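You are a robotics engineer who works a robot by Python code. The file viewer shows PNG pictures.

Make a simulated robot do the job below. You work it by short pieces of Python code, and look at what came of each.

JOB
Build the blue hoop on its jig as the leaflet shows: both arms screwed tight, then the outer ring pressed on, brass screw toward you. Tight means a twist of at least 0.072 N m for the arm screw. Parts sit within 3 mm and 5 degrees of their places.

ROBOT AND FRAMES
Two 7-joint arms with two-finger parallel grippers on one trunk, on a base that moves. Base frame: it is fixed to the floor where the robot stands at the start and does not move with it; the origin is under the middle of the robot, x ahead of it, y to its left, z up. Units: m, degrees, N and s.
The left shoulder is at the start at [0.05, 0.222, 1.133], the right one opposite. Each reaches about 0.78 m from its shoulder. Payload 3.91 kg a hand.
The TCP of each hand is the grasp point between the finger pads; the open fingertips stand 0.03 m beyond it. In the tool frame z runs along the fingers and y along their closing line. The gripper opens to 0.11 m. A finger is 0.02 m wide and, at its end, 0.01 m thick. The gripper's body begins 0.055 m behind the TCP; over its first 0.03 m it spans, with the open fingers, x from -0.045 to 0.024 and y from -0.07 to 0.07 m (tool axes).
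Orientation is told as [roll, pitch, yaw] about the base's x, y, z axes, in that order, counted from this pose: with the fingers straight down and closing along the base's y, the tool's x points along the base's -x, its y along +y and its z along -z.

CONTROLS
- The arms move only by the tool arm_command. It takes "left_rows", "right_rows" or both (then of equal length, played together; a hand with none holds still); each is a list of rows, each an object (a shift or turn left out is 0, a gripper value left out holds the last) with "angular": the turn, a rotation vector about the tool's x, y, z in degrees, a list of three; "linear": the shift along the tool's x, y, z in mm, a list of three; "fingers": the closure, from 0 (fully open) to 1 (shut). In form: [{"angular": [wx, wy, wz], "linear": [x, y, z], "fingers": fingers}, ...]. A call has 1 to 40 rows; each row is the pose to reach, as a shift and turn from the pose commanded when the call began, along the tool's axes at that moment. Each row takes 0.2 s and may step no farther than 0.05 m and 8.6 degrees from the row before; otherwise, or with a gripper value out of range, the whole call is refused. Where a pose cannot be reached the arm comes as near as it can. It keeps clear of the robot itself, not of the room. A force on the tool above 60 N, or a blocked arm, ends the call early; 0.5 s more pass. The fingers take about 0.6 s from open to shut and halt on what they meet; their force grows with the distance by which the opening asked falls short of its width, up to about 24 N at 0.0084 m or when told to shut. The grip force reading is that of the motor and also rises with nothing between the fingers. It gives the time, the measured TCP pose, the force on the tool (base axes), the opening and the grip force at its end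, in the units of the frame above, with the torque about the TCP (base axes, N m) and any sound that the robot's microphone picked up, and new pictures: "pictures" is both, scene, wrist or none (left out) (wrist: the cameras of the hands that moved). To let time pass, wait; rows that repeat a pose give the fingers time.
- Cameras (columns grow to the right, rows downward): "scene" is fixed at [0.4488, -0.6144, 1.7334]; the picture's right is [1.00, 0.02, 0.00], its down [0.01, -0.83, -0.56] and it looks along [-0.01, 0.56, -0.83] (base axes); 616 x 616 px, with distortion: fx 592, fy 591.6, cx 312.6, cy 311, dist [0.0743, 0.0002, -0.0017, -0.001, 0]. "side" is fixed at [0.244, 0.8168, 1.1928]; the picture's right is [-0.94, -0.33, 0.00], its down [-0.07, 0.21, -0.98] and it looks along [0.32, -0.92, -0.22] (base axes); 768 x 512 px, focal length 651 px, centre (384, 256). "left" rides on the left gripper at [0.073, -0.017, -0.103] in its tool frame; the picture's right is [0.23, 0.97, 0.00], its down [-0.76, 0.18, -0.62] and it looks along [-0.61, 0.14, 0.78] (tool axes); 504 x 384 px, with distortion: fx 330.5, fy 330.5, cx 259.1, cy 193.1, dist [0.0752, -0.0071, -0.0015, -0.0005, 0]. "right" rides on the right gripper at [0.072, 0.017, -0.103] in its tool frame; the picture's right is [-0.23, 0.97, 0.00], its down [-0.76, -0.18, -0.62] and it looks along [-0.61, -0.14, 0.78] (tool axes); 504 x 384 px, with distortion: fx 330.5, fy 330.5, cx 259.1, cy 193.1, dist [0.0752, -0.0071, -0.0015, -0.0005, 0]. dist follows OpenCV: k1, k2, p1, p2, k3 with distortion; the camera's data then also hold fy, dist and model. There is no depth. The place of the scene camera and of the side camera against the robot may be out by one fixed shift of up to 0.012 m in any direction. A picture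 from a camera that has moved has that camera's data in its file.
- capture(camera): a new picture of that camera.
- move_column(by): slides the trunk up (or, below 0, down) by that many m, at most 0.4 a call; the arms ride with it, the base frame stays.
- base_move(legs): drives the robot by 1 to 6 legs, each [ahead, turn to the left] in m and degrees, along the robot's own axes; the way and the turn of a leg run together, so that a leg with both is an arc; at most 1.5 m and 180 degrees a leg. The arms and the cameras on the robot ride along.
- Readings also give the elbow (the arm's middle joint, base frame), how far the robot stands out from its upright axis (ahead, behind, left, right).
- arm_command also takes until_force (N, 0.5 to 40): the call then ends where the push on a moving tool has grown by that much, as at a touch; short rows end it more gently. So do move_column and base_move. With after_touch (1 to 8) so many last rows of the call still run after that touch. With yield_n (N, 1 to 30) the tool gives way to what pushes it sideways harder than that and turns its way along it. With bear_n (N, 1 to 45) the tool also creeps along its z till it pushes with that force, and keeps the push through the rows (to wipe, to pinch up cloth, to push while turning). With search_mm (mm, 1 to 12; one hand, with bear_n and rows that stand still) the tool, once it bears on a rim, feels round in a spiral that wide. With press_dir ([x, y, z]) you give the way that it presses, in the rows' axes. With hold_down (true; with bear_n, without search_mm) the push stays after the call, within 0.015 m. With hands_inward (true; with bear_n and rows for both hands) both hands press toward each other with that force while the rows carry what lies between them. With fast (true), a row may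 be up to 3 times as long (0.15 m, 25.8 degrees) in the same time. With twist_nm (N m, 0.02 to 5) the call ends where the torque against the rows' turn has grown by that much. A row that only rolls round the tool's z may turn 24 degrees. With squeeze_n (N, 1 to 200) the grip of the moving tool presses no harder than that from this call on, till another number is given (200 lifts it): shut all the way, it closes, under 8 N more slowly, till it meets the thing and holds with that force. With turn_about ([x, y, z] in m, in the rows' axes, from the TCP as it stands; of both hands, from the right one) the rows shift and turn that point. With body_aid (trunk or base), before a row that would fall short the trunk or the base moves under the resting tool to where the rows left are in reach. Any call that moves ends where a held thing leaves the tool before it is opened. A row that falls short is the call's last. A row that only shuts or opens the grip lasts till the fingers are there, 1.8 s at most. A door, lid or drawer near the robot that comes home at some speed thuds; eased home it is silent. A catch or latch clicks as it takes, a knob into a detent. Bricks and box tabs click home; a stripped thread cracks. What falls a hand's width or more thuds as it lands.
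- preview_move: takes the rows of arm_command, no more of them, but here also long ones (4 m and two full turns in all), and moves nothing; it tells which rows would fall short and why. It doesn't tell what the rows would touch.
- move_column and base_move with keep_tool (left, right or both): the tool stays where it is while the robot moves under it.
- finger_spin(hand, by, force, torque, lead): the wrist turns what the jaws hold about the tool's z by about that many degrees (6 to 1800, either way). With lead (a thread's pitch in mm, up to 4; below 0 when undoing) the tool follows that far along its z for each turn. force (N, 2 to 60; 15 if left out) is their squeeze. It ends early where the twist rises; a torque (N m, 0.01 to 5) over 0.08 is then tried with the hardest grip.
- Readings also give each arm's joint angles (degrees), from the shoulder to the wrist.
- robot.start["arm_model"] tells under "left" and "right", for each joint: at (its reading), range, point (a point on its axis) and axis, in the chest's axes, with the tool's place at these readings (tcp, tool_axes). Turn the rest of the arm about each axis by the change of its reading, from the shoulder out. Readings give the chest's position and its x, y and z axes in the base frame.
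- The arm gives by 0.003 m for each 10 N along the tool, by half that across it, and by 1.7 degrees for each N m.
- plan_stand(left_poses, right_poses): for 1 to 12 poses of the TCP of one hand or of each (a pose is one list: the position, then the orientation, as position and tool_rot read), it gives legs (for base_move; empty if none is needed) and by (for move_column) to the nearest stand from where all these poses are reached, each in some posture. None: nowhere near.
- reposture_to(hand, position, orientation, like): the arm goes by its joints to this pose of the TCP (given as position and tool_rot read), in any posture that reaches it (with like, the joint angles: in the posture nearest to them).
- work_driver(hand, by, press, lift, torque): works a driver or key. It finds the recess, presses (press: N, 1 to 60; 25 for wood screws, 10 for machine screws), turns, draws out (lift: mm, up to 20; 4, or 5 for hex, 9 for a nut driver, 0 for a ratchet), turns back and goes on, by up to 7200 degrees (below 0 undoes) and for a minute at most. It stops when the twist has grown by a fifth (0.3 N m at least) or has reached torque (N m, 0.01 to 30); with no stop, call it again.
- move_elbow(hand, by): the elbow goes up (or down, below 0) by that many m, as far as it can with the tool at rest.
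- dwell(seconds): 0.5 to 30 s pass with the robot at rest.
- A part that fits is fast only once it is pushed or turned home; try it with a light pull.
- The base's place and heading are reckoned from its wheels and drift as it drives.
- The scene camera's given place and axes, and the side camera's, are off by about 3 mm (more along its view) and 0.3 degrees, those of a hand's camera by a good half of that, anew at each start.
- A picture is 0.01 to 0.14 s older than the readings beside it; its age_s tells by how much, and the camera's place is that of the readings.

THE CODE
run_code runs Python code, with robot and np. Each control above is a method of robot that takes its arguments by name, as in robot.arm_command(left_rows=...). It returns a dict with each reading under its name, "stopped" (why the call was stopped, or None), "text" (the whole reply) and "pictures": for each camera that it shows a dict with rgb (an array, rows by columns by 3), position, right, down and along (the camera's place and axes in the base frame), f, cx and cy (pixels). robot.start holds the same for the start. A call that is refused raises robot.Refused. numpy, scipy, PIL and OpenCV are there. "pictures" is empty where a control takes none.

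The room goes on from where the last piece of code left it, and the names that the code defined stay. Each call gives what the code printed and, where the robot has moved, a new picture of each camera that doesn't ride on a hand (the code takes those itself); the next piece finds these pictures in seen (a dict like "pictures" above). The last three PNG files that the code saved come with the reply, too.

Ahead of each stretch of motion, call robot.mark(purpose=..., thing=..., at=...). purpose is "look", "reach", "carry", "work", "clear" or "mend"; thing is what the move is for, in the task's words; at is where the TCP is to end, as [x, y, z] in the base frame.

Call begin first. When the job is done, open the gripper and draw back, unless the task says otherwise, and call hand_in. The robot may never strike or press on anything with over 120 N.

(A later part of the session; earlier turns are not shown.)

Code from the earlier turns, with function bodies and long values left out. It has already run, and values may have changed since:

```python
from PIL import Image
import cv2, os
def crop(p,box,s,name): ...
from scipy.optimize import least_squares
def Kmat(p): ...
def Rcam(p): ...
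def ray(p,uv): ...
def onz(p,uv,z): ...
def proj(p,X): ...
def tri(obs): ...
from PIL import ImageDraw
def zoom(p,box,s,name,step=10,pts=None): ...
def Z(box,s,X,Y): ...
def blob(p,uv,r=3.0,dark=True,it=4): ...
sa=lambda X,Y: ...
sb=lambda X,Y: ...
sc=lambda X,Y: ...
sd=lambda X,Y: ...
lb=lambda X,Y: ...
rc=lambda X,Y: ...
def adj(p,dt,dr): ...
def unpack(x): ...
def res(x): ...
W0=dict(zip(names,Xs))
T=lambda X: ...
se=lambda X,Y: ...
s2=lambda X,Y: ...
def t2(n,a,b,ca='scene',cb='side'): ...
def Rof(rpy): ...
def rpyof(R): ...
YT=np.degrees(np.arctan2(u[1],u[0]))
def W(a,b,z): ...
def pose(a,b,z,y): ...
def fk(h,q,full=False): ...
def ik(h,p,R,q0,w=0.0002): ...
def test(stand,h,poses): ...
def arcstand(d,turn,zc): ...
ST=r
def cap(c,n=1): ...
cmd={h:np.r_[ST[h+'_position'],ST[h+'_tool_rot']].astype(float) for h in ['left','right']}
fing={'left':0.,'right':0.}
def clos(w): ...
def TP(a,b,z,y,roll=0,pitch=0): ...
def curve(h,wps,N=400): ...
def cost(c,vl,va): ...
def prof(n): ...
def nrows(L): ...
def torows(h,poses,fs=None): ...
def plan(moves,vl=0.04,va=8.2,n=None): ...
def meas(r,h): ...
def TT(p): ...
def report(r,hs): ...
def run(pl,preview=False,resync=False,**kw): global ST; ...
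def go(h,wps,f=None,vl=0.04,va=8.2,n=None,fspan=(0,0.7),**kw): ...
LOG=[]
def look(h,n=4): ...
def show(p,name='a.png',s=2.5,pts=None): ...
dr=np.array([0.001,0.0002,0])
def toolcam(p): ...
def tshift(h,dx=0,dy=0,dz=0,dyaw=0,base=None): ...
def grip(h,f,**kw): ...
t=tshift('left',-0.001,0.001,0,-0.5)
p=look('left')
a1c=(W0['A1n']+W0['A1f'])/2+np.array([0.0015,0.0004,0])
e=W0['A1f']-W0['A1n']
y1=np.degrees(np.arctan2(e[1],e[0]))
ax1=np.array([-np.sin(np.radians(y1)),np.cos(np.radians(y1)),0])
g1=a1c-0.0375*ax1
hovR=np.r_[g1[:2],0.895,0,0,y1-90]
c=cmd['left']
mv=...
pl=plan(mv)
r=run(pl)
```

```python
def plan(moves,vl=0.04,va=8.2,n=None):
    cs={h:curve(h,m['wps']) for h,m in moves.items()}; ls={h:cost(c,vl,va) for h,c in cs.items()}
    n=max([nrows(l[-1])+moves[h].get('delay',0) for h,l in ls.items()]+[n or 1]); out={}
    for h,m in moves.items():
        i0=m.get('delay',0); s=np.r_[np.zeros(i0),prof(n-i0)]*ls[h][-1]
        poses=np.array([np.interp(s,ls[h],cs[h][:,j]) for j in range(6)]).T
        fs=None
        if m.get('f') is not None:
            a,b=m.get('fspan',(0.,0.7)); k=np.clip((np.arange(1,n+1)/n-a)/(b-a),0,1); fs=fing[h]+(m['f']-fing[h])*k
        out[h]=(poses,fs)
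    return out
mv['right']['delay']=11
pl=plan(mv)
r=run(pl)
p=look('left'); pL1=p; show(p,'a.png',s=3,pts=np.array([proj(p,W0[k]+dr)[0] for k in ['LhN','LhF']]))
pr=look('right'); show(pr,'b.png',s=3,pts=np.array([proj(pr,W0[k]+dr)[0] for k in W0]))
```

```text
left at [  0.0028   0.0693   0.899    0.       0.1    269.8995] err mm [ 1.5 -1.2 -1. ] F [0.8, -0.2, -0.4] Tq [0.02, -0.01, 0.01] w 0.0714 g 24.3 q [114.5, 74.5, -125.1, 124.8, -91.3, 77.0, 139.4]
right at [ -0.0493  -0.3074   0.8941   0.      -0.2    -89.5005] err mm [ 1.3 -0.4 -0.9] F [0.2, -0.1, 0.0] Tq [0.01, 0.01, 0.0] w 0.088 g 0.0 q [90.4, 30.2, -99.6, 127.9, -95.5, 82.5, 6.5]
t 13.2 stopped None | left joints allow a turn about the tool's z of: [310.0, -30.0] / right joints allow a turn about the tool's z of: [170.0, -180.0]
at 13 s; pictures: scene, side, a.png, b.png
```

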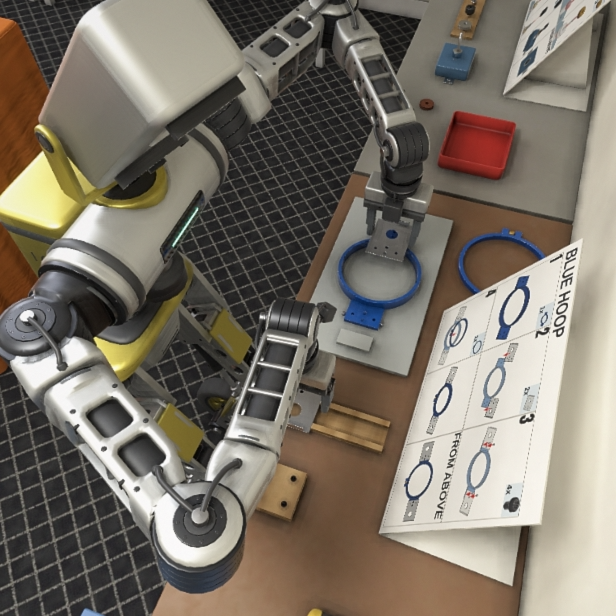

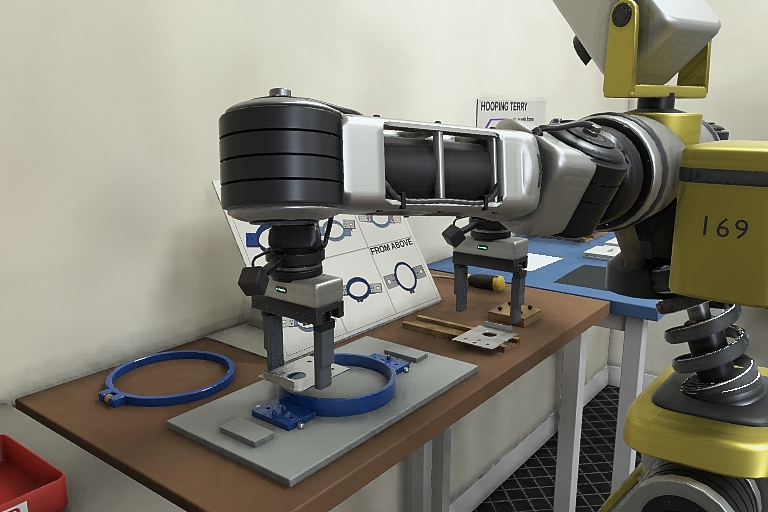

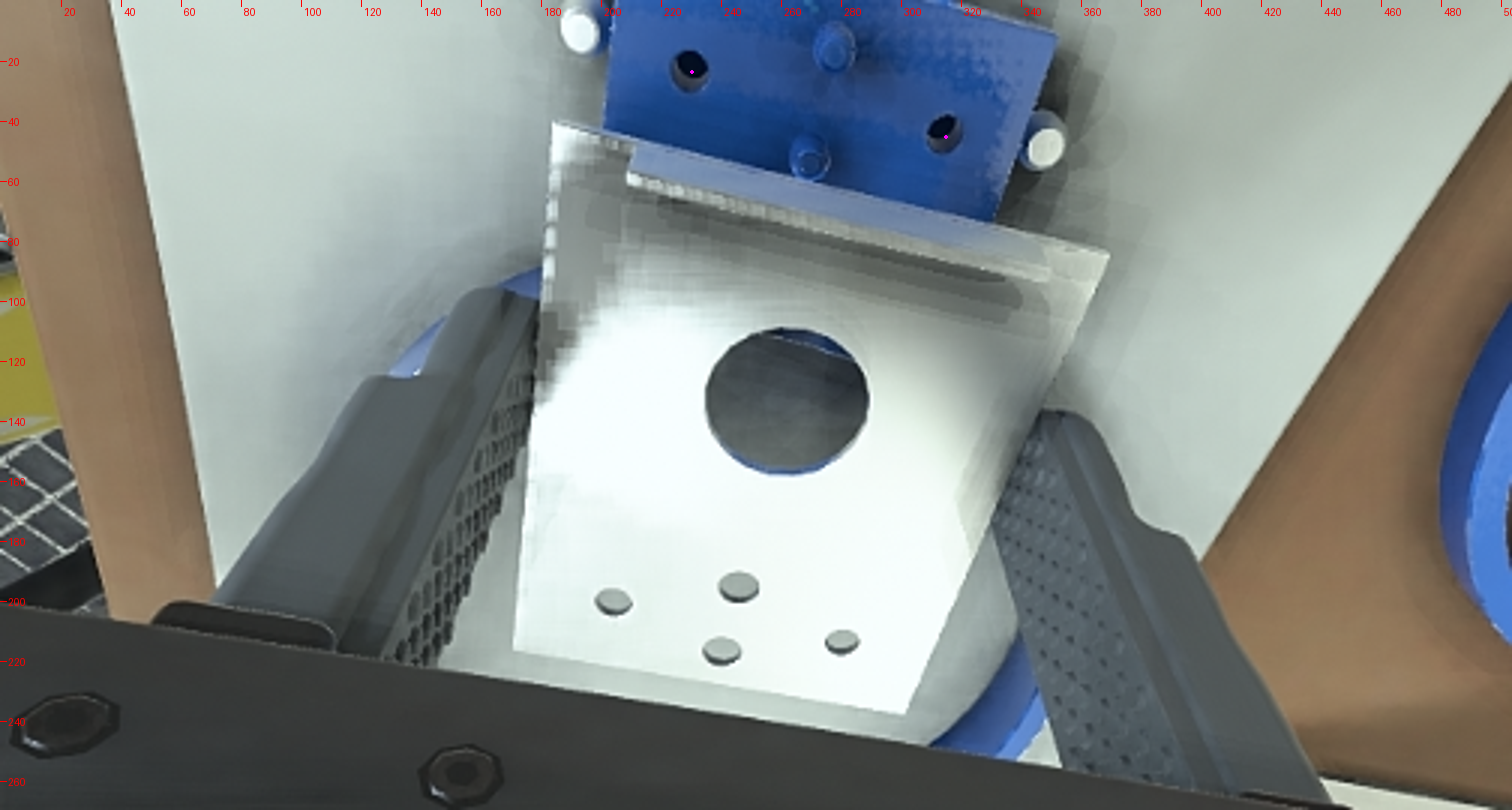

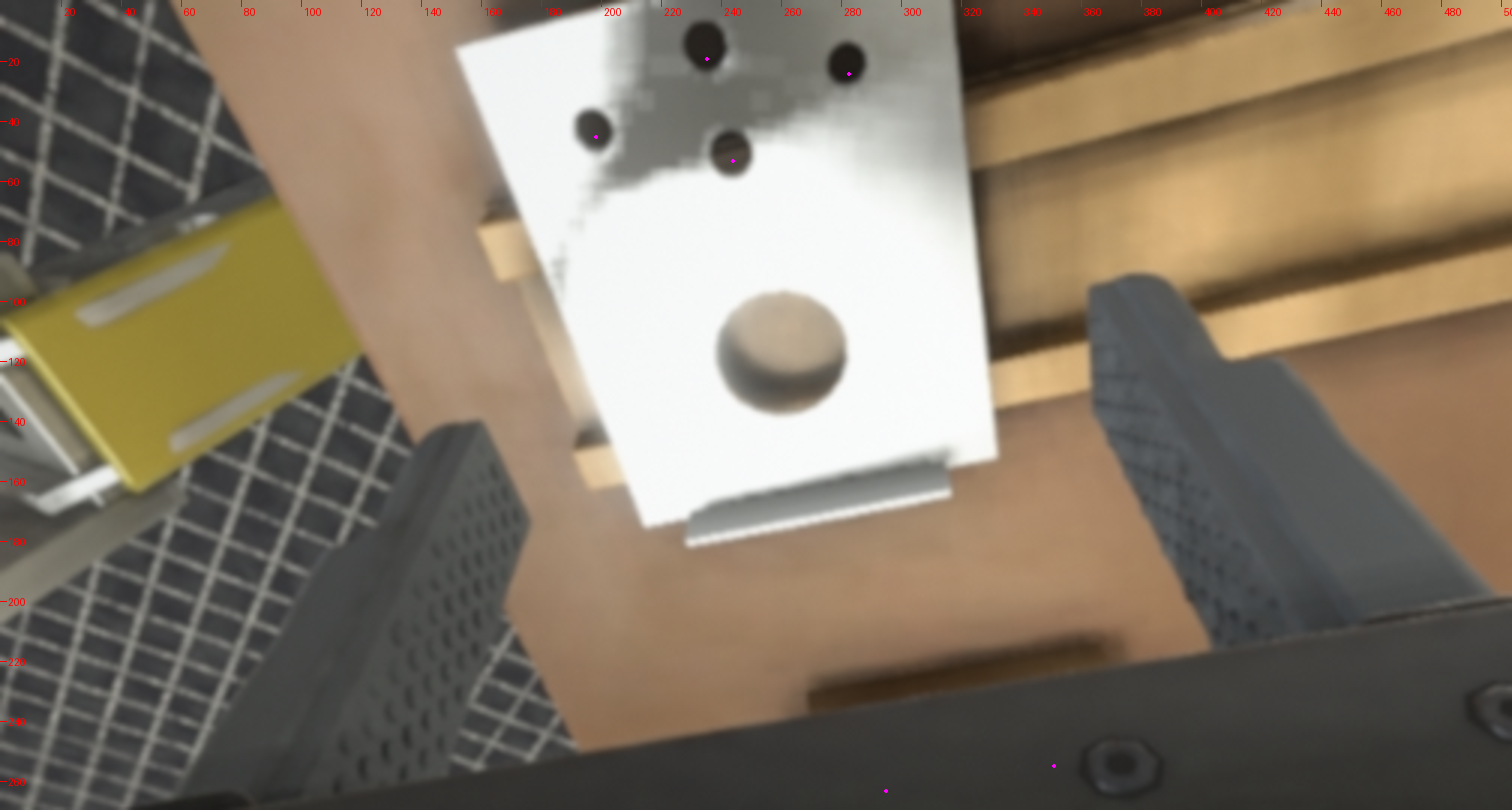

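```python
from scipy.ndimage import map_coordinates, gaussian_filter
def toolcam(p):
    h=p['cam']; q=dict(p); q.update(TC[h]); return q
def rawtc(p):
    m=p['meas']; Rt=Rof(m[3:]); return dict(position=Rt.T@(p['position']-m[:3]),right=Rt.T@p['right'],down=Rt.T@p['down'],along=Rt.T@p['along'])
for q in LOG: print(q['cam'],rawtc(q))
def mktc(h):
    qs=[rawtc(q) for q in LOG if q['cam']==h]; d={k:np.mean([q[k] for q in qs],0) for k in qs[0]}
    M=np.array([d['right'],d['down'],d['along']]); Uu,_,Vt=np.linalg.svd(M); M=Uu@Vt
    return dict(position=d['position'],right=M[0],down=M[1],along=M[2])
TC={h:mktc(h) for h in ['left','right']}
def ortho(p,z,xr,yr,res=0.0001):
    # top view in p's frame at height z; image rows = x, columns = y
    xs=np.arange(xr[0],xr[1],res); ys=np.arange(yr[0],yr[1],res)
    G=np.stack([*np.meshgrid(xs,ys,indexing='ij'),np.full((len(xs),len(ys)),z)],-1).reshape(-1,3)
    uv=proj(p,G).astype(np.float32).reshape(len(xs),len(ys),2)
    return cv2.remap(p['rgb'],uv[...,0],uv[...,1],cv2.INTER_CUBIC),xs,ys
def oshow(p,z,xr,yr,name,res=0.0001,step=0.005,circ=[]):
    im,xs,ys=ortho(p,z,xr,yr,res); im=Image.fromarray(im); d=ImageDraw.Draw(im)
    for x in np.arange(np.ceil(xr[0]/step)*step,xr[1],step):
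        Y=(x-xr[0])/res; d.line([0,Y,8,Y],fill=(255,0,0)); d.text((10,Y-5),f'{x*1000:.0f}',fill=(255,0,0))
    for y in np.arange(np.ceil(yr[0]/step)*step,yr[1],step):
        X=(y-yr[0])/res; d.line([X,0,X,8],fill=(255,0,0)); d.text((X-5,10),f'{y*1000:.0f}',fill=(255,0,0))
    for (x,y,rr) in circ:
        X=(y-yr[0])/res;Y=(x-xr[0])/res;rr=rr/res; d.ellipse([X-rr,Y-rr,X+rr,Y+rr],outline=(255,0,255))
    if name: im.save(name)
    return im
def fitcirc(p,c,z,r0,dr_=0.0008,sign=0,n=48,arc=None,it=3):
    # circle fit on plane z from radial colour edges
    img=p['rgb'].astype(float); c=np.array(c[:2],float); rr=r0
    for k in range(it):
        an=np.linspace(0,2*np.pi,n,endpoint=False) if arc is None else np.radians(np.linspace(*arc,n))
        rs=rr+np.linspace(-dr_,dr_,41); pts=[];ws=[]
        G=np.stack([c[0]+np.outer(np.cos(an),rs),c[1]+np.outer(np.sin(an),rs),np.full((n,41),z)],-1)
        uv=proj(p,G.reshape(-1,3)); val=np.stack([map_coordinates(img[...,j],[uv[:,1],uv[:,0]],order=3,mode='nearest') for j in range(3)],-1).reshape(n,41,3)
        gr=np.gradient(gaussian_filter(val,(0,1.5,0)),axis=1)
        m=np.linalg.norm(gr,axis=2) if sign==0 else sign*gr.sum(2)
        i=m.argmax(1); ws=m.max(1); pts=G[np.arange(n),i,:2]; ok=(i>0)&(i<40)
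        s=least_squares(lambda x:(np.linalg.norm(pts[ok]-x[:2],axis=1)-x[2])*1000,np.r_[c,rr],loss='soft_l1',f_scale=0.1,x_scale=0.001)
        c=s.x[:2]; rr=s.x[2]
    return np.r_[c,rr,np.median(np.abs(s.fun))/1000]
pt=toolcam(pL1); zp=0.0251; zt=0.899-0.837
for uv in [(229.5,23.5),(314.5,44.5)]:
    f=fitcirc(pt,onz(pt,uv,zt),zt,0.0028); print('tab',f*1000)
for uv in [(204,200),(280,213),(246,195),(240,216)]:
    f=fitcirc(pt,onz(pt,uv,zp),zp,0.0028); print('plate',f*1000)
print('big',fitcirc(pt,onz(pt,(261,133),zp),zp,0.012)*1000)
oshow(pt,zt,(0.018,0.05),(-0.045,0.045),'a.png',0.00006)
oshow(pt,zp,(-0.06,-0.022),(-0.045,0.045),'b.png',0.00006)
```

```text
left {'position': array([ 0.0721, -0.0177, -0.1039]), 'right': array([ 0.2275,  0.9738, -0.0007]), 'down': array([-0.7613,  0.1773, -0.6237]), 'along': array([-0.6073,  0.1424,  0.7817])}
left {'position': array([ 0.0727, -0.0178, -0.1037]), 'right': array([ 0.2255,  0.9743, -0.0001]), 'down': array([-0.7604,  0.1758, -0.6252]), 'along': array([-0.6091,  0.1411,  0.7804])}
left {'position': array([ 0.0728, -0.0174, -0.1045]), 'right': array([0.2293, 0.9733, 0.0004]), 'down': array([-0.7607,  0.1795, -0.6238]), 'along': array([-0.6073,  0.1428,  0.7815])}
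right {'position': array([ 0.0734,  0.0159, -0.1031]), 'right': array([-0.226 ,  0.9741, -0.0001]), 'down': array([-0.7625, -0.177 , -0.6223]), 'along': array([-0.6063, -0.1407,  0.7827])}
tab [ 35.2632 -22.6072   2.7862   0.0421]
tab [35.6427 17.5783  2.7581  0.0791]
plate [-38.8048 -20.348    3.0538   0.0402]
plate [-38.8706  19.8121   2.9847   0.0415]
plate [-30.8596  -0.3142   3.403    0.0415]
plate [-45.7968  -0.2938   3.4477   0.0602]
big [ 4.146  -0.468  11.9624  0.0762]
at 13 s; pictures: a.png, b.png
```

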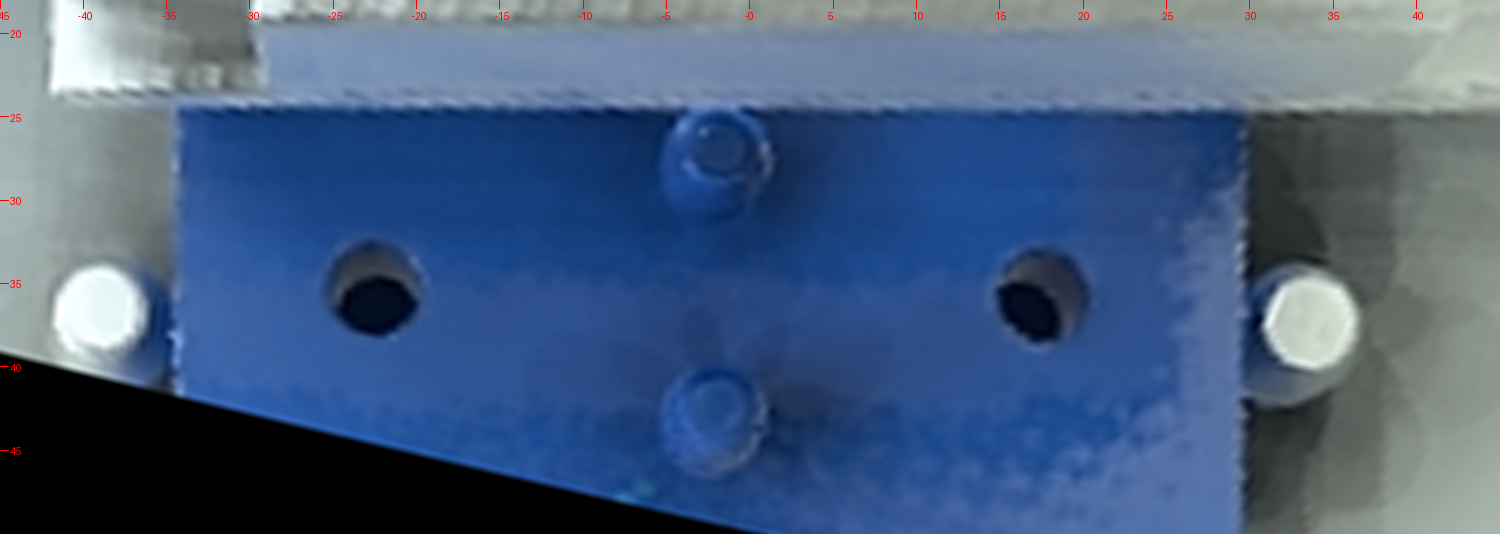

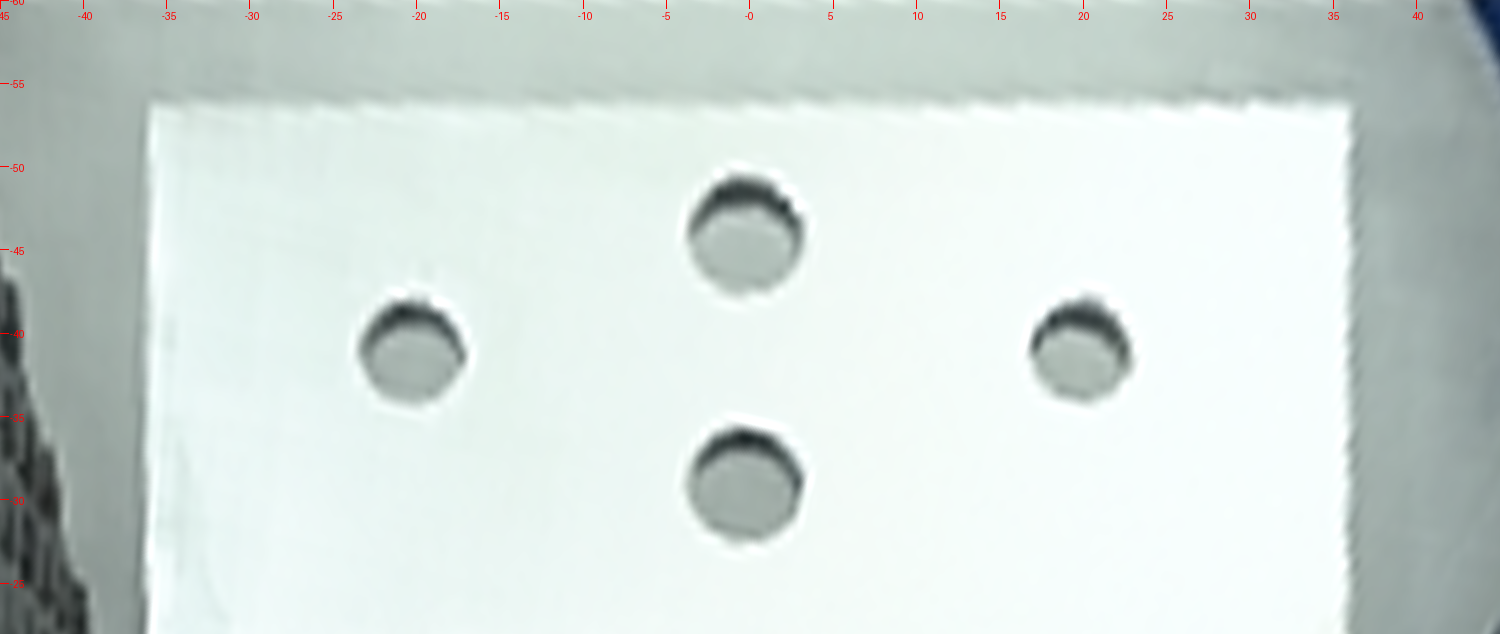

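```python
t=tshift('left',0.0740,-0.00266,0,0.63); seatL=t.copy(); seatL[2]=cmd['left'][2]-0.0346
r=go('left',[t+[0,0,-0.006,0,0,0],seatL+[0,0,0.010,0,0,0]],vl=0.025)
p=look('left'); show(p,'a.png',s=3)
```

```text
left at [  0.0001   0.144    0.8756   0.3     -0.1    270.2995] err mm [ 1.7 -0.6  0.2] F [-0.1, -0.2, -0.9] Tq [0.03, 0.02, 0.01] w 0.0714 g 23.9 q [112.1, 85.4, -125.5, 118.4, -95.0, 77.3, 124.4]
t 15.3 stopped None | left joints allow a turn about the tool's z of: [290.0, -40.0]
at 15 s; pictures: scene, side, a.png
```

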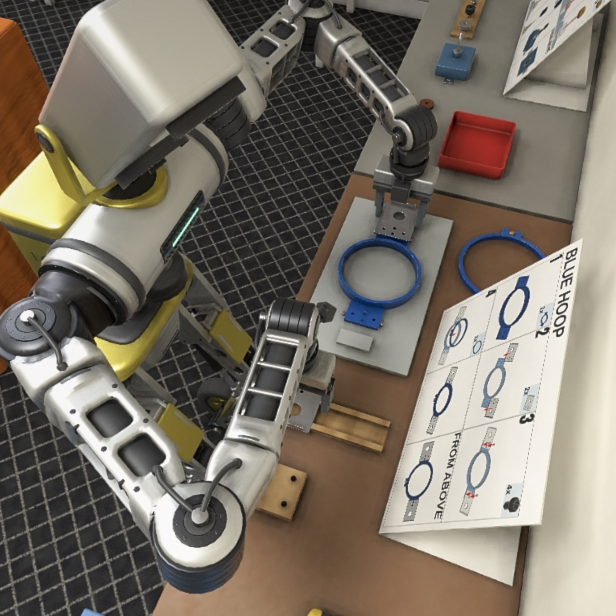

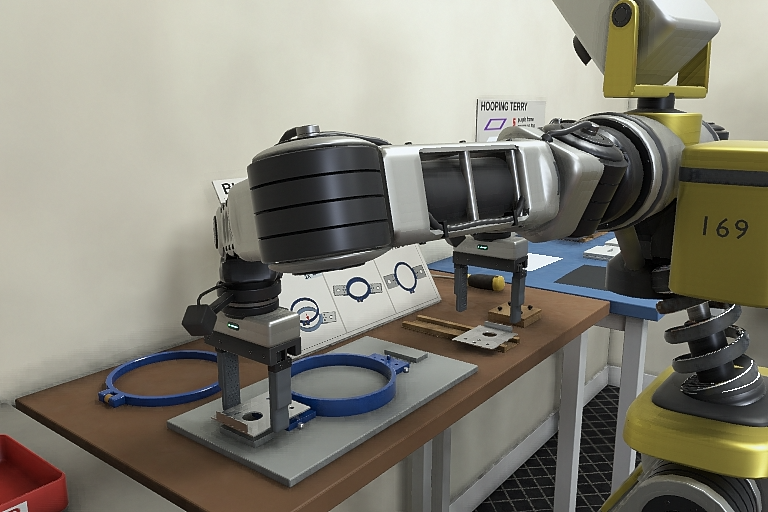

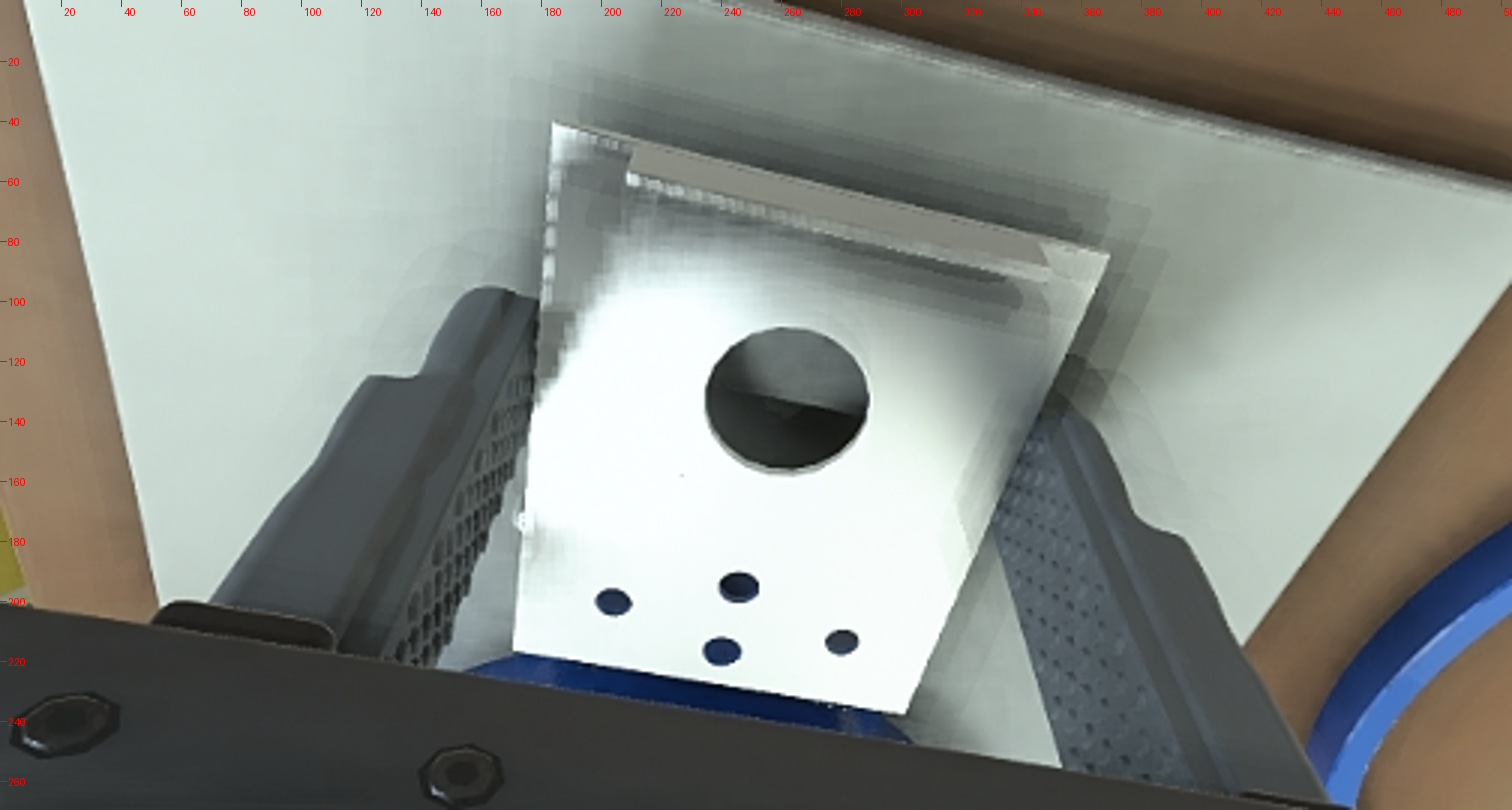

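```python
r=go('left',[seatL+[0,0,-0.002,0,0,0]],vl=0.003,until_force=3)
p=look('left'); zoom(p,(150,150,350,260),7,'a.png')
```

```text
left at [ -0.0007   0.1434   0.8663   0.2     -0.2    270.2995] err mm [ 0.7 -0.9  2.9] F [0.5, -0.2, -0.2] Tq [-0.05, 0.06, 0.0] w 0.0714 g 23.6 q [110.6, 84.9, -126.0, 117.8, -95.7, 75.4, 124.4]
t 17.3 stopped stopped in row 6 (left hand): the force on the tool changed by as much as was asked; the commanded pose now lies on the row's line, as far along as the tool got | left joints allow a turn about the tool's z of: [290.0, -40.0] / stopped in row 6 (left hand): the force on the tool changed by as much as was asked; the commanded pose now lies on the row's line, as far along as the tool got
at 17 s; pictures: scene, side, a.png
```

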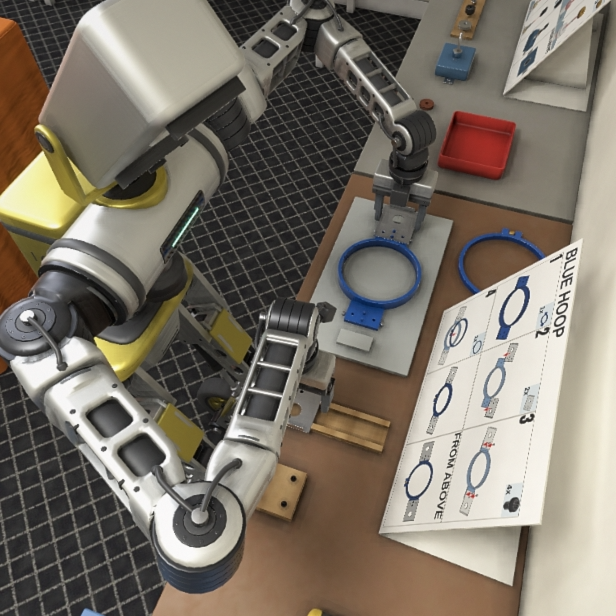

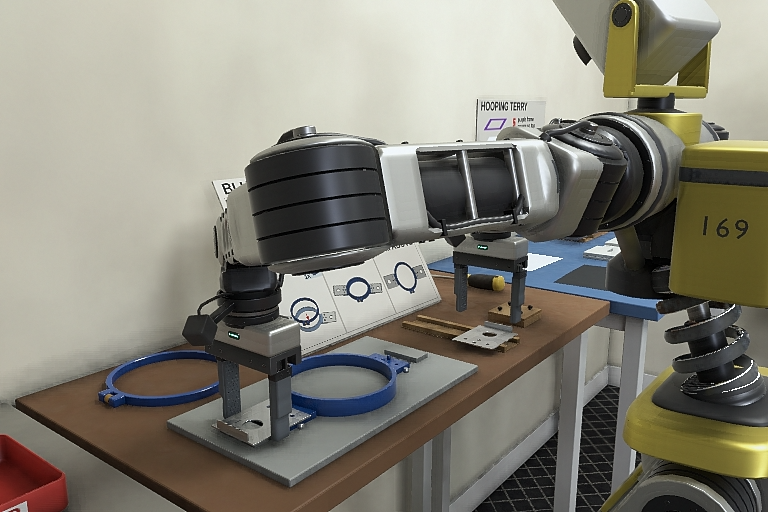

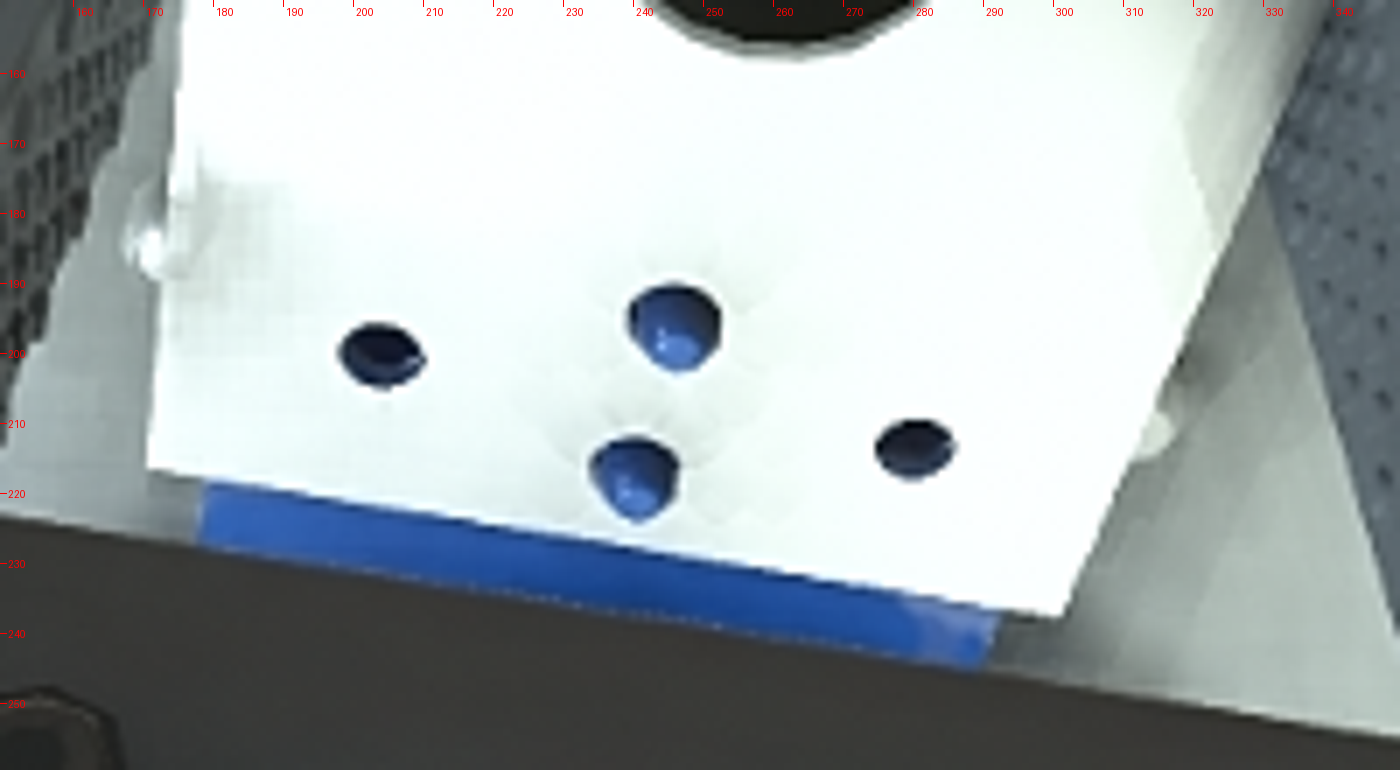

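```python
cmd['left']=np.r_[seatL[:2],0.8663,seatL[3:]]
def run(pl,preview=False,resync=False,**kw):
    global ST
    args={h+'_rows':torows(h,*pl[h]) for h in pl}
    if preview:
        r=robot.preview_move(**args); print(len(list(args.values())[0]),'rows;',r['text']); return r
    old={h:cmd[h].copy() for h in pl}
    r=robot.arm_command(**args,**kw); ST=r
    for h in pl:
        cmd[h]=pl[h][0][-1].copy()
        if pl[h][1] is not None: fing[h]=float(pl[h][1][-1])
        if r['stopped']:
            m=meas(r,h); Pn=np.vstack([old[h],pl[h][0]]); s=np.linspace(0,len(Pn)-1,60*len(Pn))
            c=np.array([np.interp(s,np.arange(len(Pn)),Pn[:,j]) for j in range(6)]).T
            m[5]+=360*np.round((np.mean(c[:,5])-m[5])/360)
            d=np.linalg.norm((c-m)*[1000,1000,1000,1,1,1],axis=1); cmd[h]=c[d.argmin()].copy()
        if resync: cmd[h]=meas(r,h)
    report(r,pl)
    return r
def report(r,hs):
    for h in hs:
        m=meas(r,h)
        print(h,'at',TT(m),'err mm',np.round((m-cmd[h])[:3]*1000,1),'F',r[h+'_force'],'Tq',r[h+'_wrist_torque'],'w',r[h+'_width'],'g',r[h+'_gripper_force'],'q',r[h+'_joint angles'])
    known=('t:','left_','right_','trunk','robot x','stands','chest')
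    ex=[l for l in r['text'].split('\n') if not l.startswith(known)]
    print('t',r['t'],'|',' / '.join(ex))
robot.mark(purpose="clear",thing="arm on the left tab",at=[float(x) for x in W(0,0.14,0.93)])
c=cmd['left'].copy(); f1=clos(0.086)
poses=np.array([c,c,c+[0,0,0.003,0,0,0],c+[0,0,0.014,0,0,0],c+[0,0,0.03,0,0,0],c+[0,0,0.042,0,0,0],c+[0,0,0.047,0,0,0]])
r=run({'left':(poses,[f1]*7)})
pL2=look('left'); show(pL2,'a.png',s=3)
pt=toolcam(pr); zt=0.8941-0.8322
for uv in [(197.5,43),(282,21),(235,15),(243.5,51)]: print('plate',fitcirc(pt,onz(pt,uv,zt),zt,0.003,sign=1)*1000)
print('big',fitcirc(pt,onz(pt,(260,117),zt),zt,0.012)*1000)
for uv in [(152,16),(214.5,175.5),(332,152.3)]: print('corner',onz(pt,uv,zt))
for uv in [(363,95.5),(363.5,135),(160.5,140.5),(176.3,173.5)]: print('tip',onz(pt,uv,0.03))
for uv in [(323,56),(331,121),(168,93),(191,149)]: print('rail',onz(pt,uv,zt+0.002))
```

```text
left at [ -0.       0.1438   0.9115   0.2     -0.2    270.2995] err mm [ 1.5 -0.7 -1.8] F [-0.6, 0.6, 0.5] Tq [0.0, 0.01, -0.03] w 0.0858 g 0.0 q [114.6, 86.8, -120.2, 119.3, -91.5, 84.3, 123.6]
t 19.9 | left joints allow a turn about the tool's z of: [290.0, -40.0]
plate [ 38.3931 -21.4553   2.842    0.0414]
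plate [38.6095 18.1922  2.7038  0.0394]
plate [45.5429 -1.5919  3.0823  0.0398]
plate [30.4907 -1.6697  3.2532  0.0365]
big [-4.1279 -1.5319 11.7035  0.0751]
corner [ 0.0528 -0.037   0.0619]
corner [-0.0348 -0.0371  0.0619]
corner [-0.0345  0.0342  0.0619]
tip [0.0107 0.0453 0.03  ]
tip [-0.0079  0.045   0.03  ]
tip [ 0.0101 -0.0446  0.03  ]
tip [-0.0086 -0.0446  0.03  ]
rail [0.019  0.0348 0.0639]
rail [-0.0157  0.0356  0.0639]
rail [ 0.0188 -0.0449  0.0639]
rail [-0.0151 -0.0452  0.0639]
at 20 s; pictures: scene, side, a.png
```

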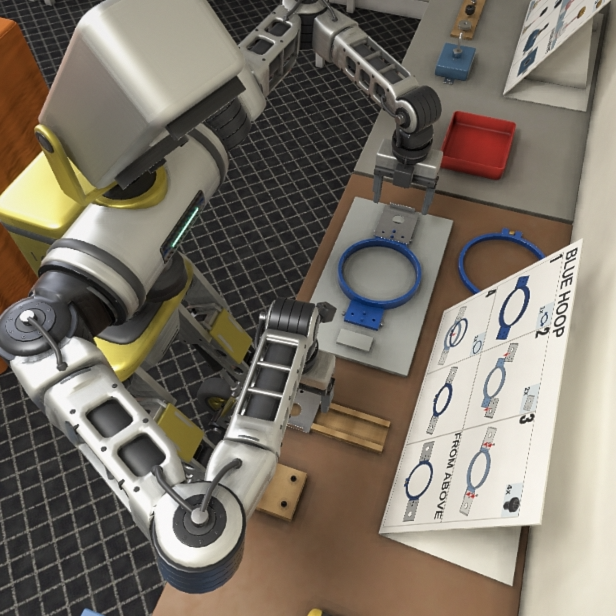

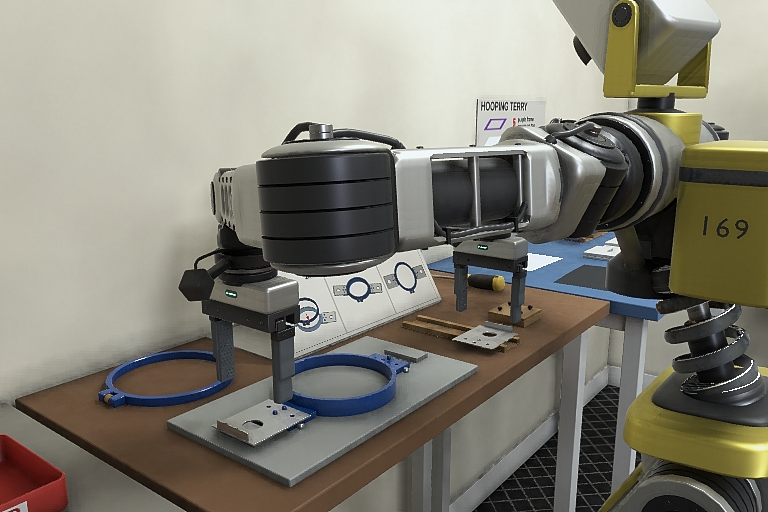

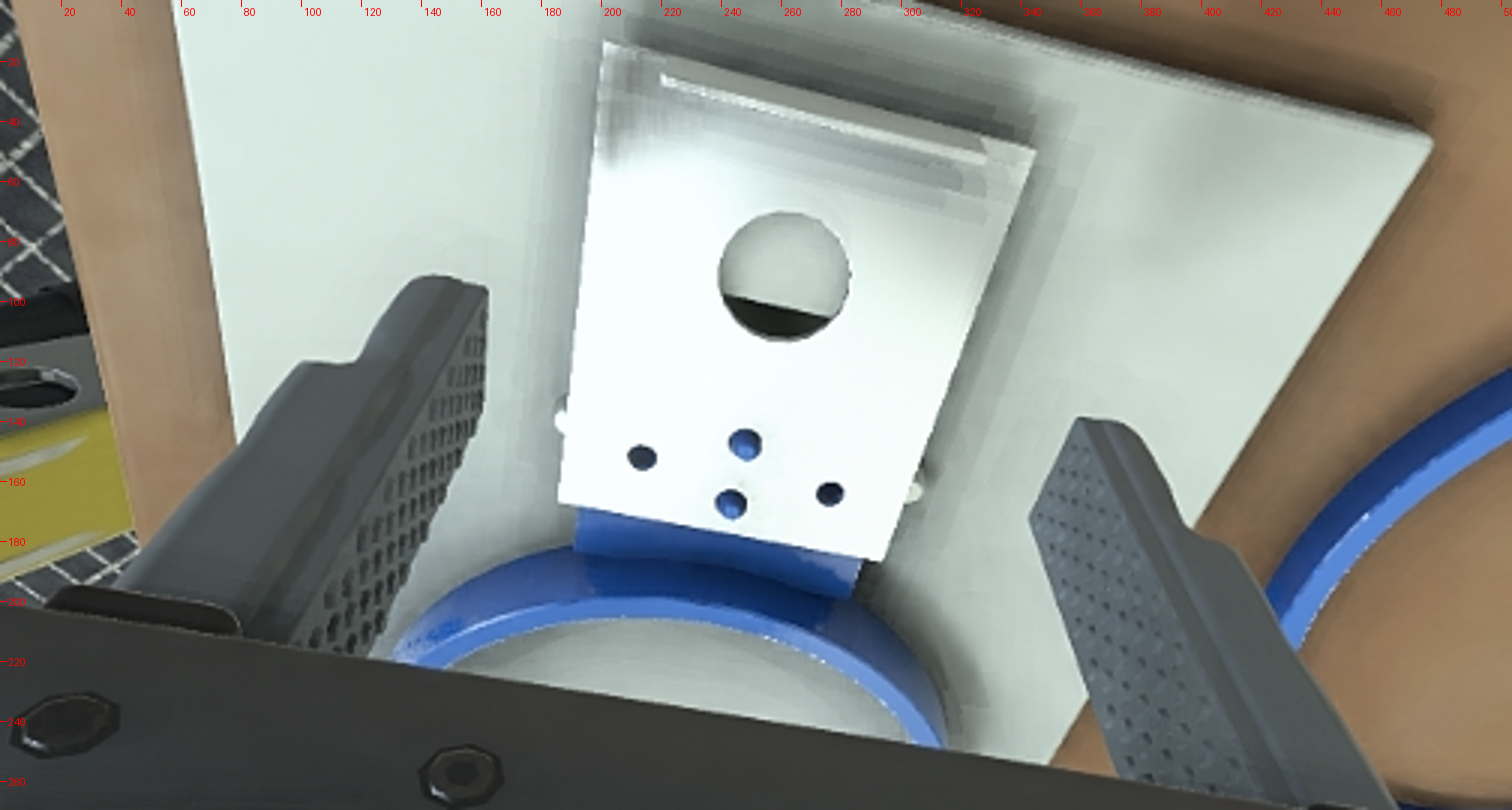

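```python
t=tshift('right',0.0005,-0.0018,0,0.15); t[2]=0.8575
robot.mark(purpose="reach",thing="near arm on the rack",at=[float(x) for x in t[:3]])
r=go('right',[t+[0,0,0.02,0,0,0],t],vl=0.015,until_force=6)
if not r['stopped']:
    r=grip('right',1.0)
pr2=look('right'); show(pr2,s=3)
pt=toolcam(pr2); zt=0.026
for x,y in [(.038,-.02),(.038,.02),(.045,0),(.030,0)]:
    try: print('plate',fitcirc(pt,(x,y),zt,0.003,0.0012,sign=1)*1000)
    except Exception as e: print(e)
print('big',fitcirc(pt,(-0.0046,0),zt,0.012,0.0015)*1000)
```

```text
right at [ -0.0515  -0.3061   0.8568   0.      -0.2    -89.5005] err mm [ 1.1  0.5 -0.7] F [0.2, -0.1, -0.1] Tq [0.02, 0.0, 0.02] w 0.088 g 0.0 q [86.0, 29.5, -103.5, 126.4, -102.1, 79.9, 6.8]
t 21.8 | right joints allow a turn about the tool's z of: [170.0, -180.0]
right at [ -0.0515  -0.3066   0.858   -0.1     -0.1    -89.4005] err mm [ 1.  -0.   0.5] F [0.7, 0.6, -0.3] Tq [-0.03, -0.06, 0.01] w 0.0717 g 23.7 q [86.0, 29.5, -103.4, 126.4, -102.0, 79.9, 6.8]
t 22.5 | right joints allow a turn about the tool's z of: [170.0, -180.0]
plate [ 38.015  -19.8395   2.9083   0.0602]
plate [38.2619 20.1894  2.6491  0.0572]
plate [45.0499  0.2343  3.1628  0.0621]
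plate [30.2708  0.2497  3.1444  0.1174]
big [-4.9195  0.2829 11.8304  0.0736]
at 23 s; pictures: scene, side, a.png
```

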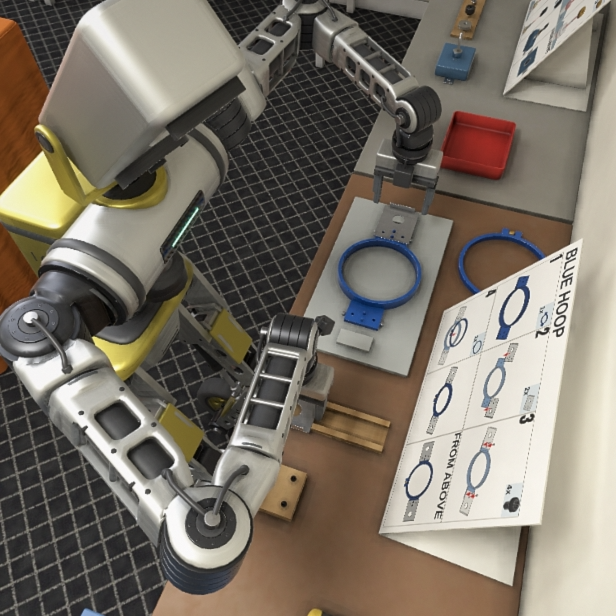

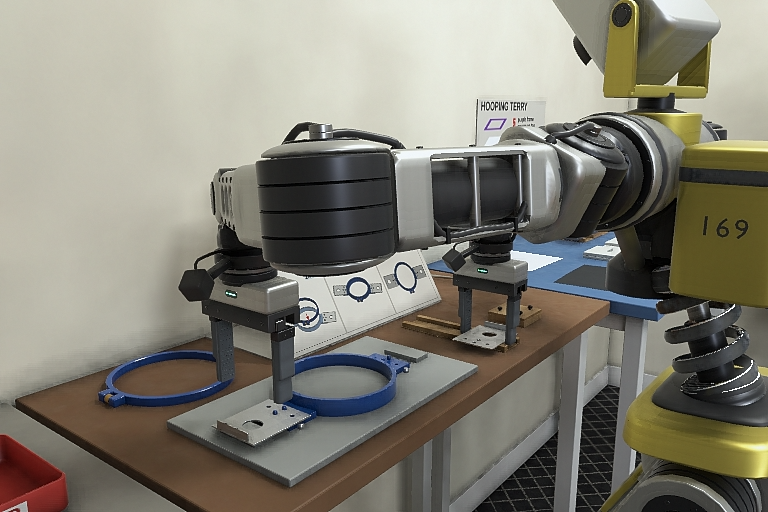

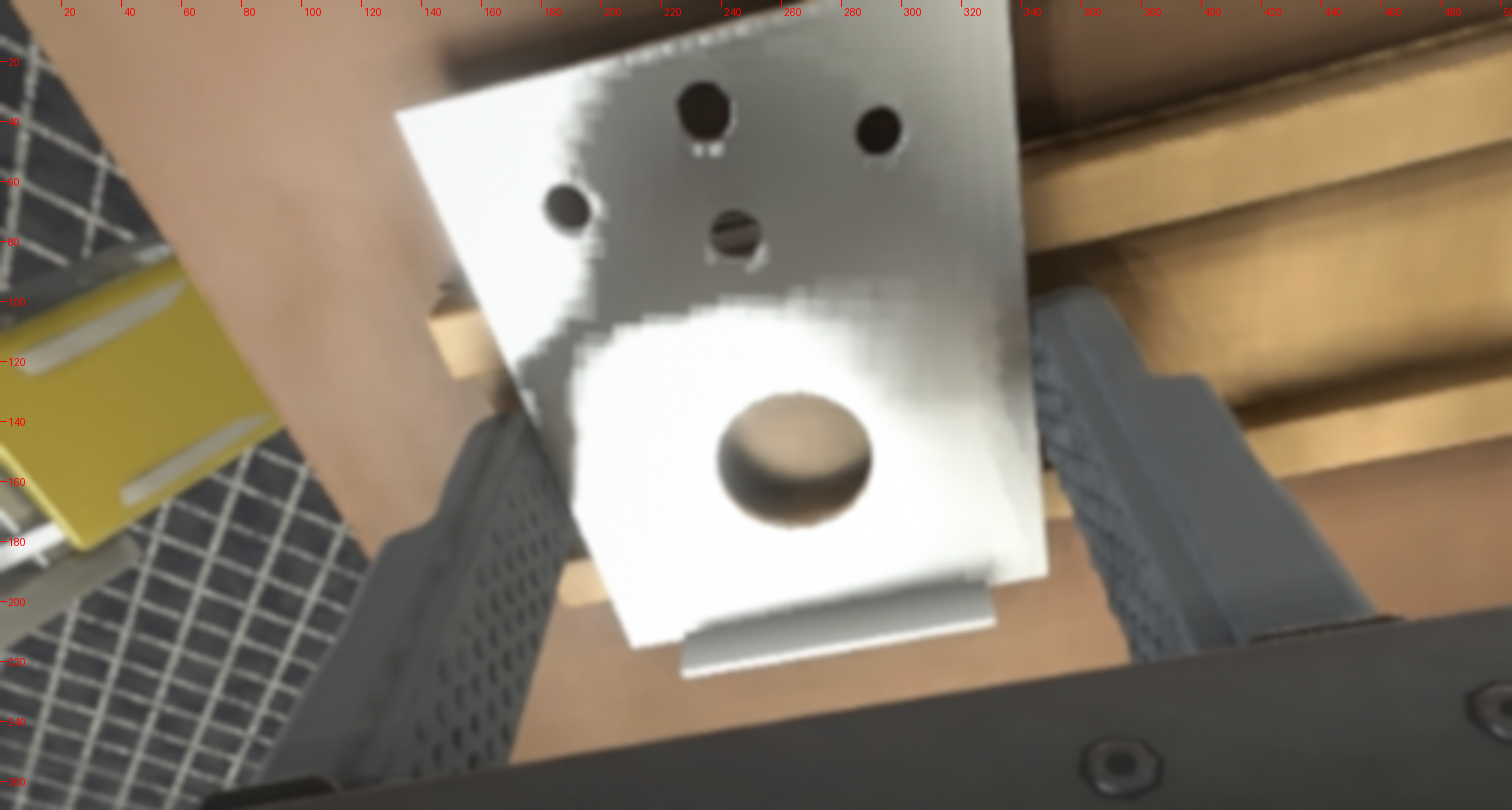

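```python
seatR=TP(0.0,-0.1425,0.866,-89.8)
robot.mark(purpose="carry",thing="arm to the hoop's right tab",at=[float(x) for x in seatR[:3]])
c=cmd['right']
r=go('right',[c+[0,0,0.045,0,0,0],seatR+[0,0,0.045,0,0,0],seatR+[0,0,0.010,0,0,0]],vl=0.035)
pr3=look('right'); pt=toolcam(pr3)
zoom(pr3,(160,10,330,110),8,'a.png')
oshow(pt,0.031,(0.018,0.056),(-0.045,0.045),'b.png',0.00006,circ=[(0.0451,0.0002,0.0018),(0.0301,0.0002,0.0018)])
```

```text
right at [ -0.0008  -0.1406   0.8754   0.      -0.1    -89.4005] err mm [-0.2  2.1 -0.6] F [-0.4, -0.1, -0.9] Tq [0.03, -0.02, 0.0] w 0.0717 g 24.3 q [86.2, -2.4, -97.5, 91.4, -94.0, 82.9, 2.7]
t 24.5 | right joints allow a turn about the tool's z of: [170.0, -170.0]
at 25 s; pictures: scene, side, a.png, b.png
```

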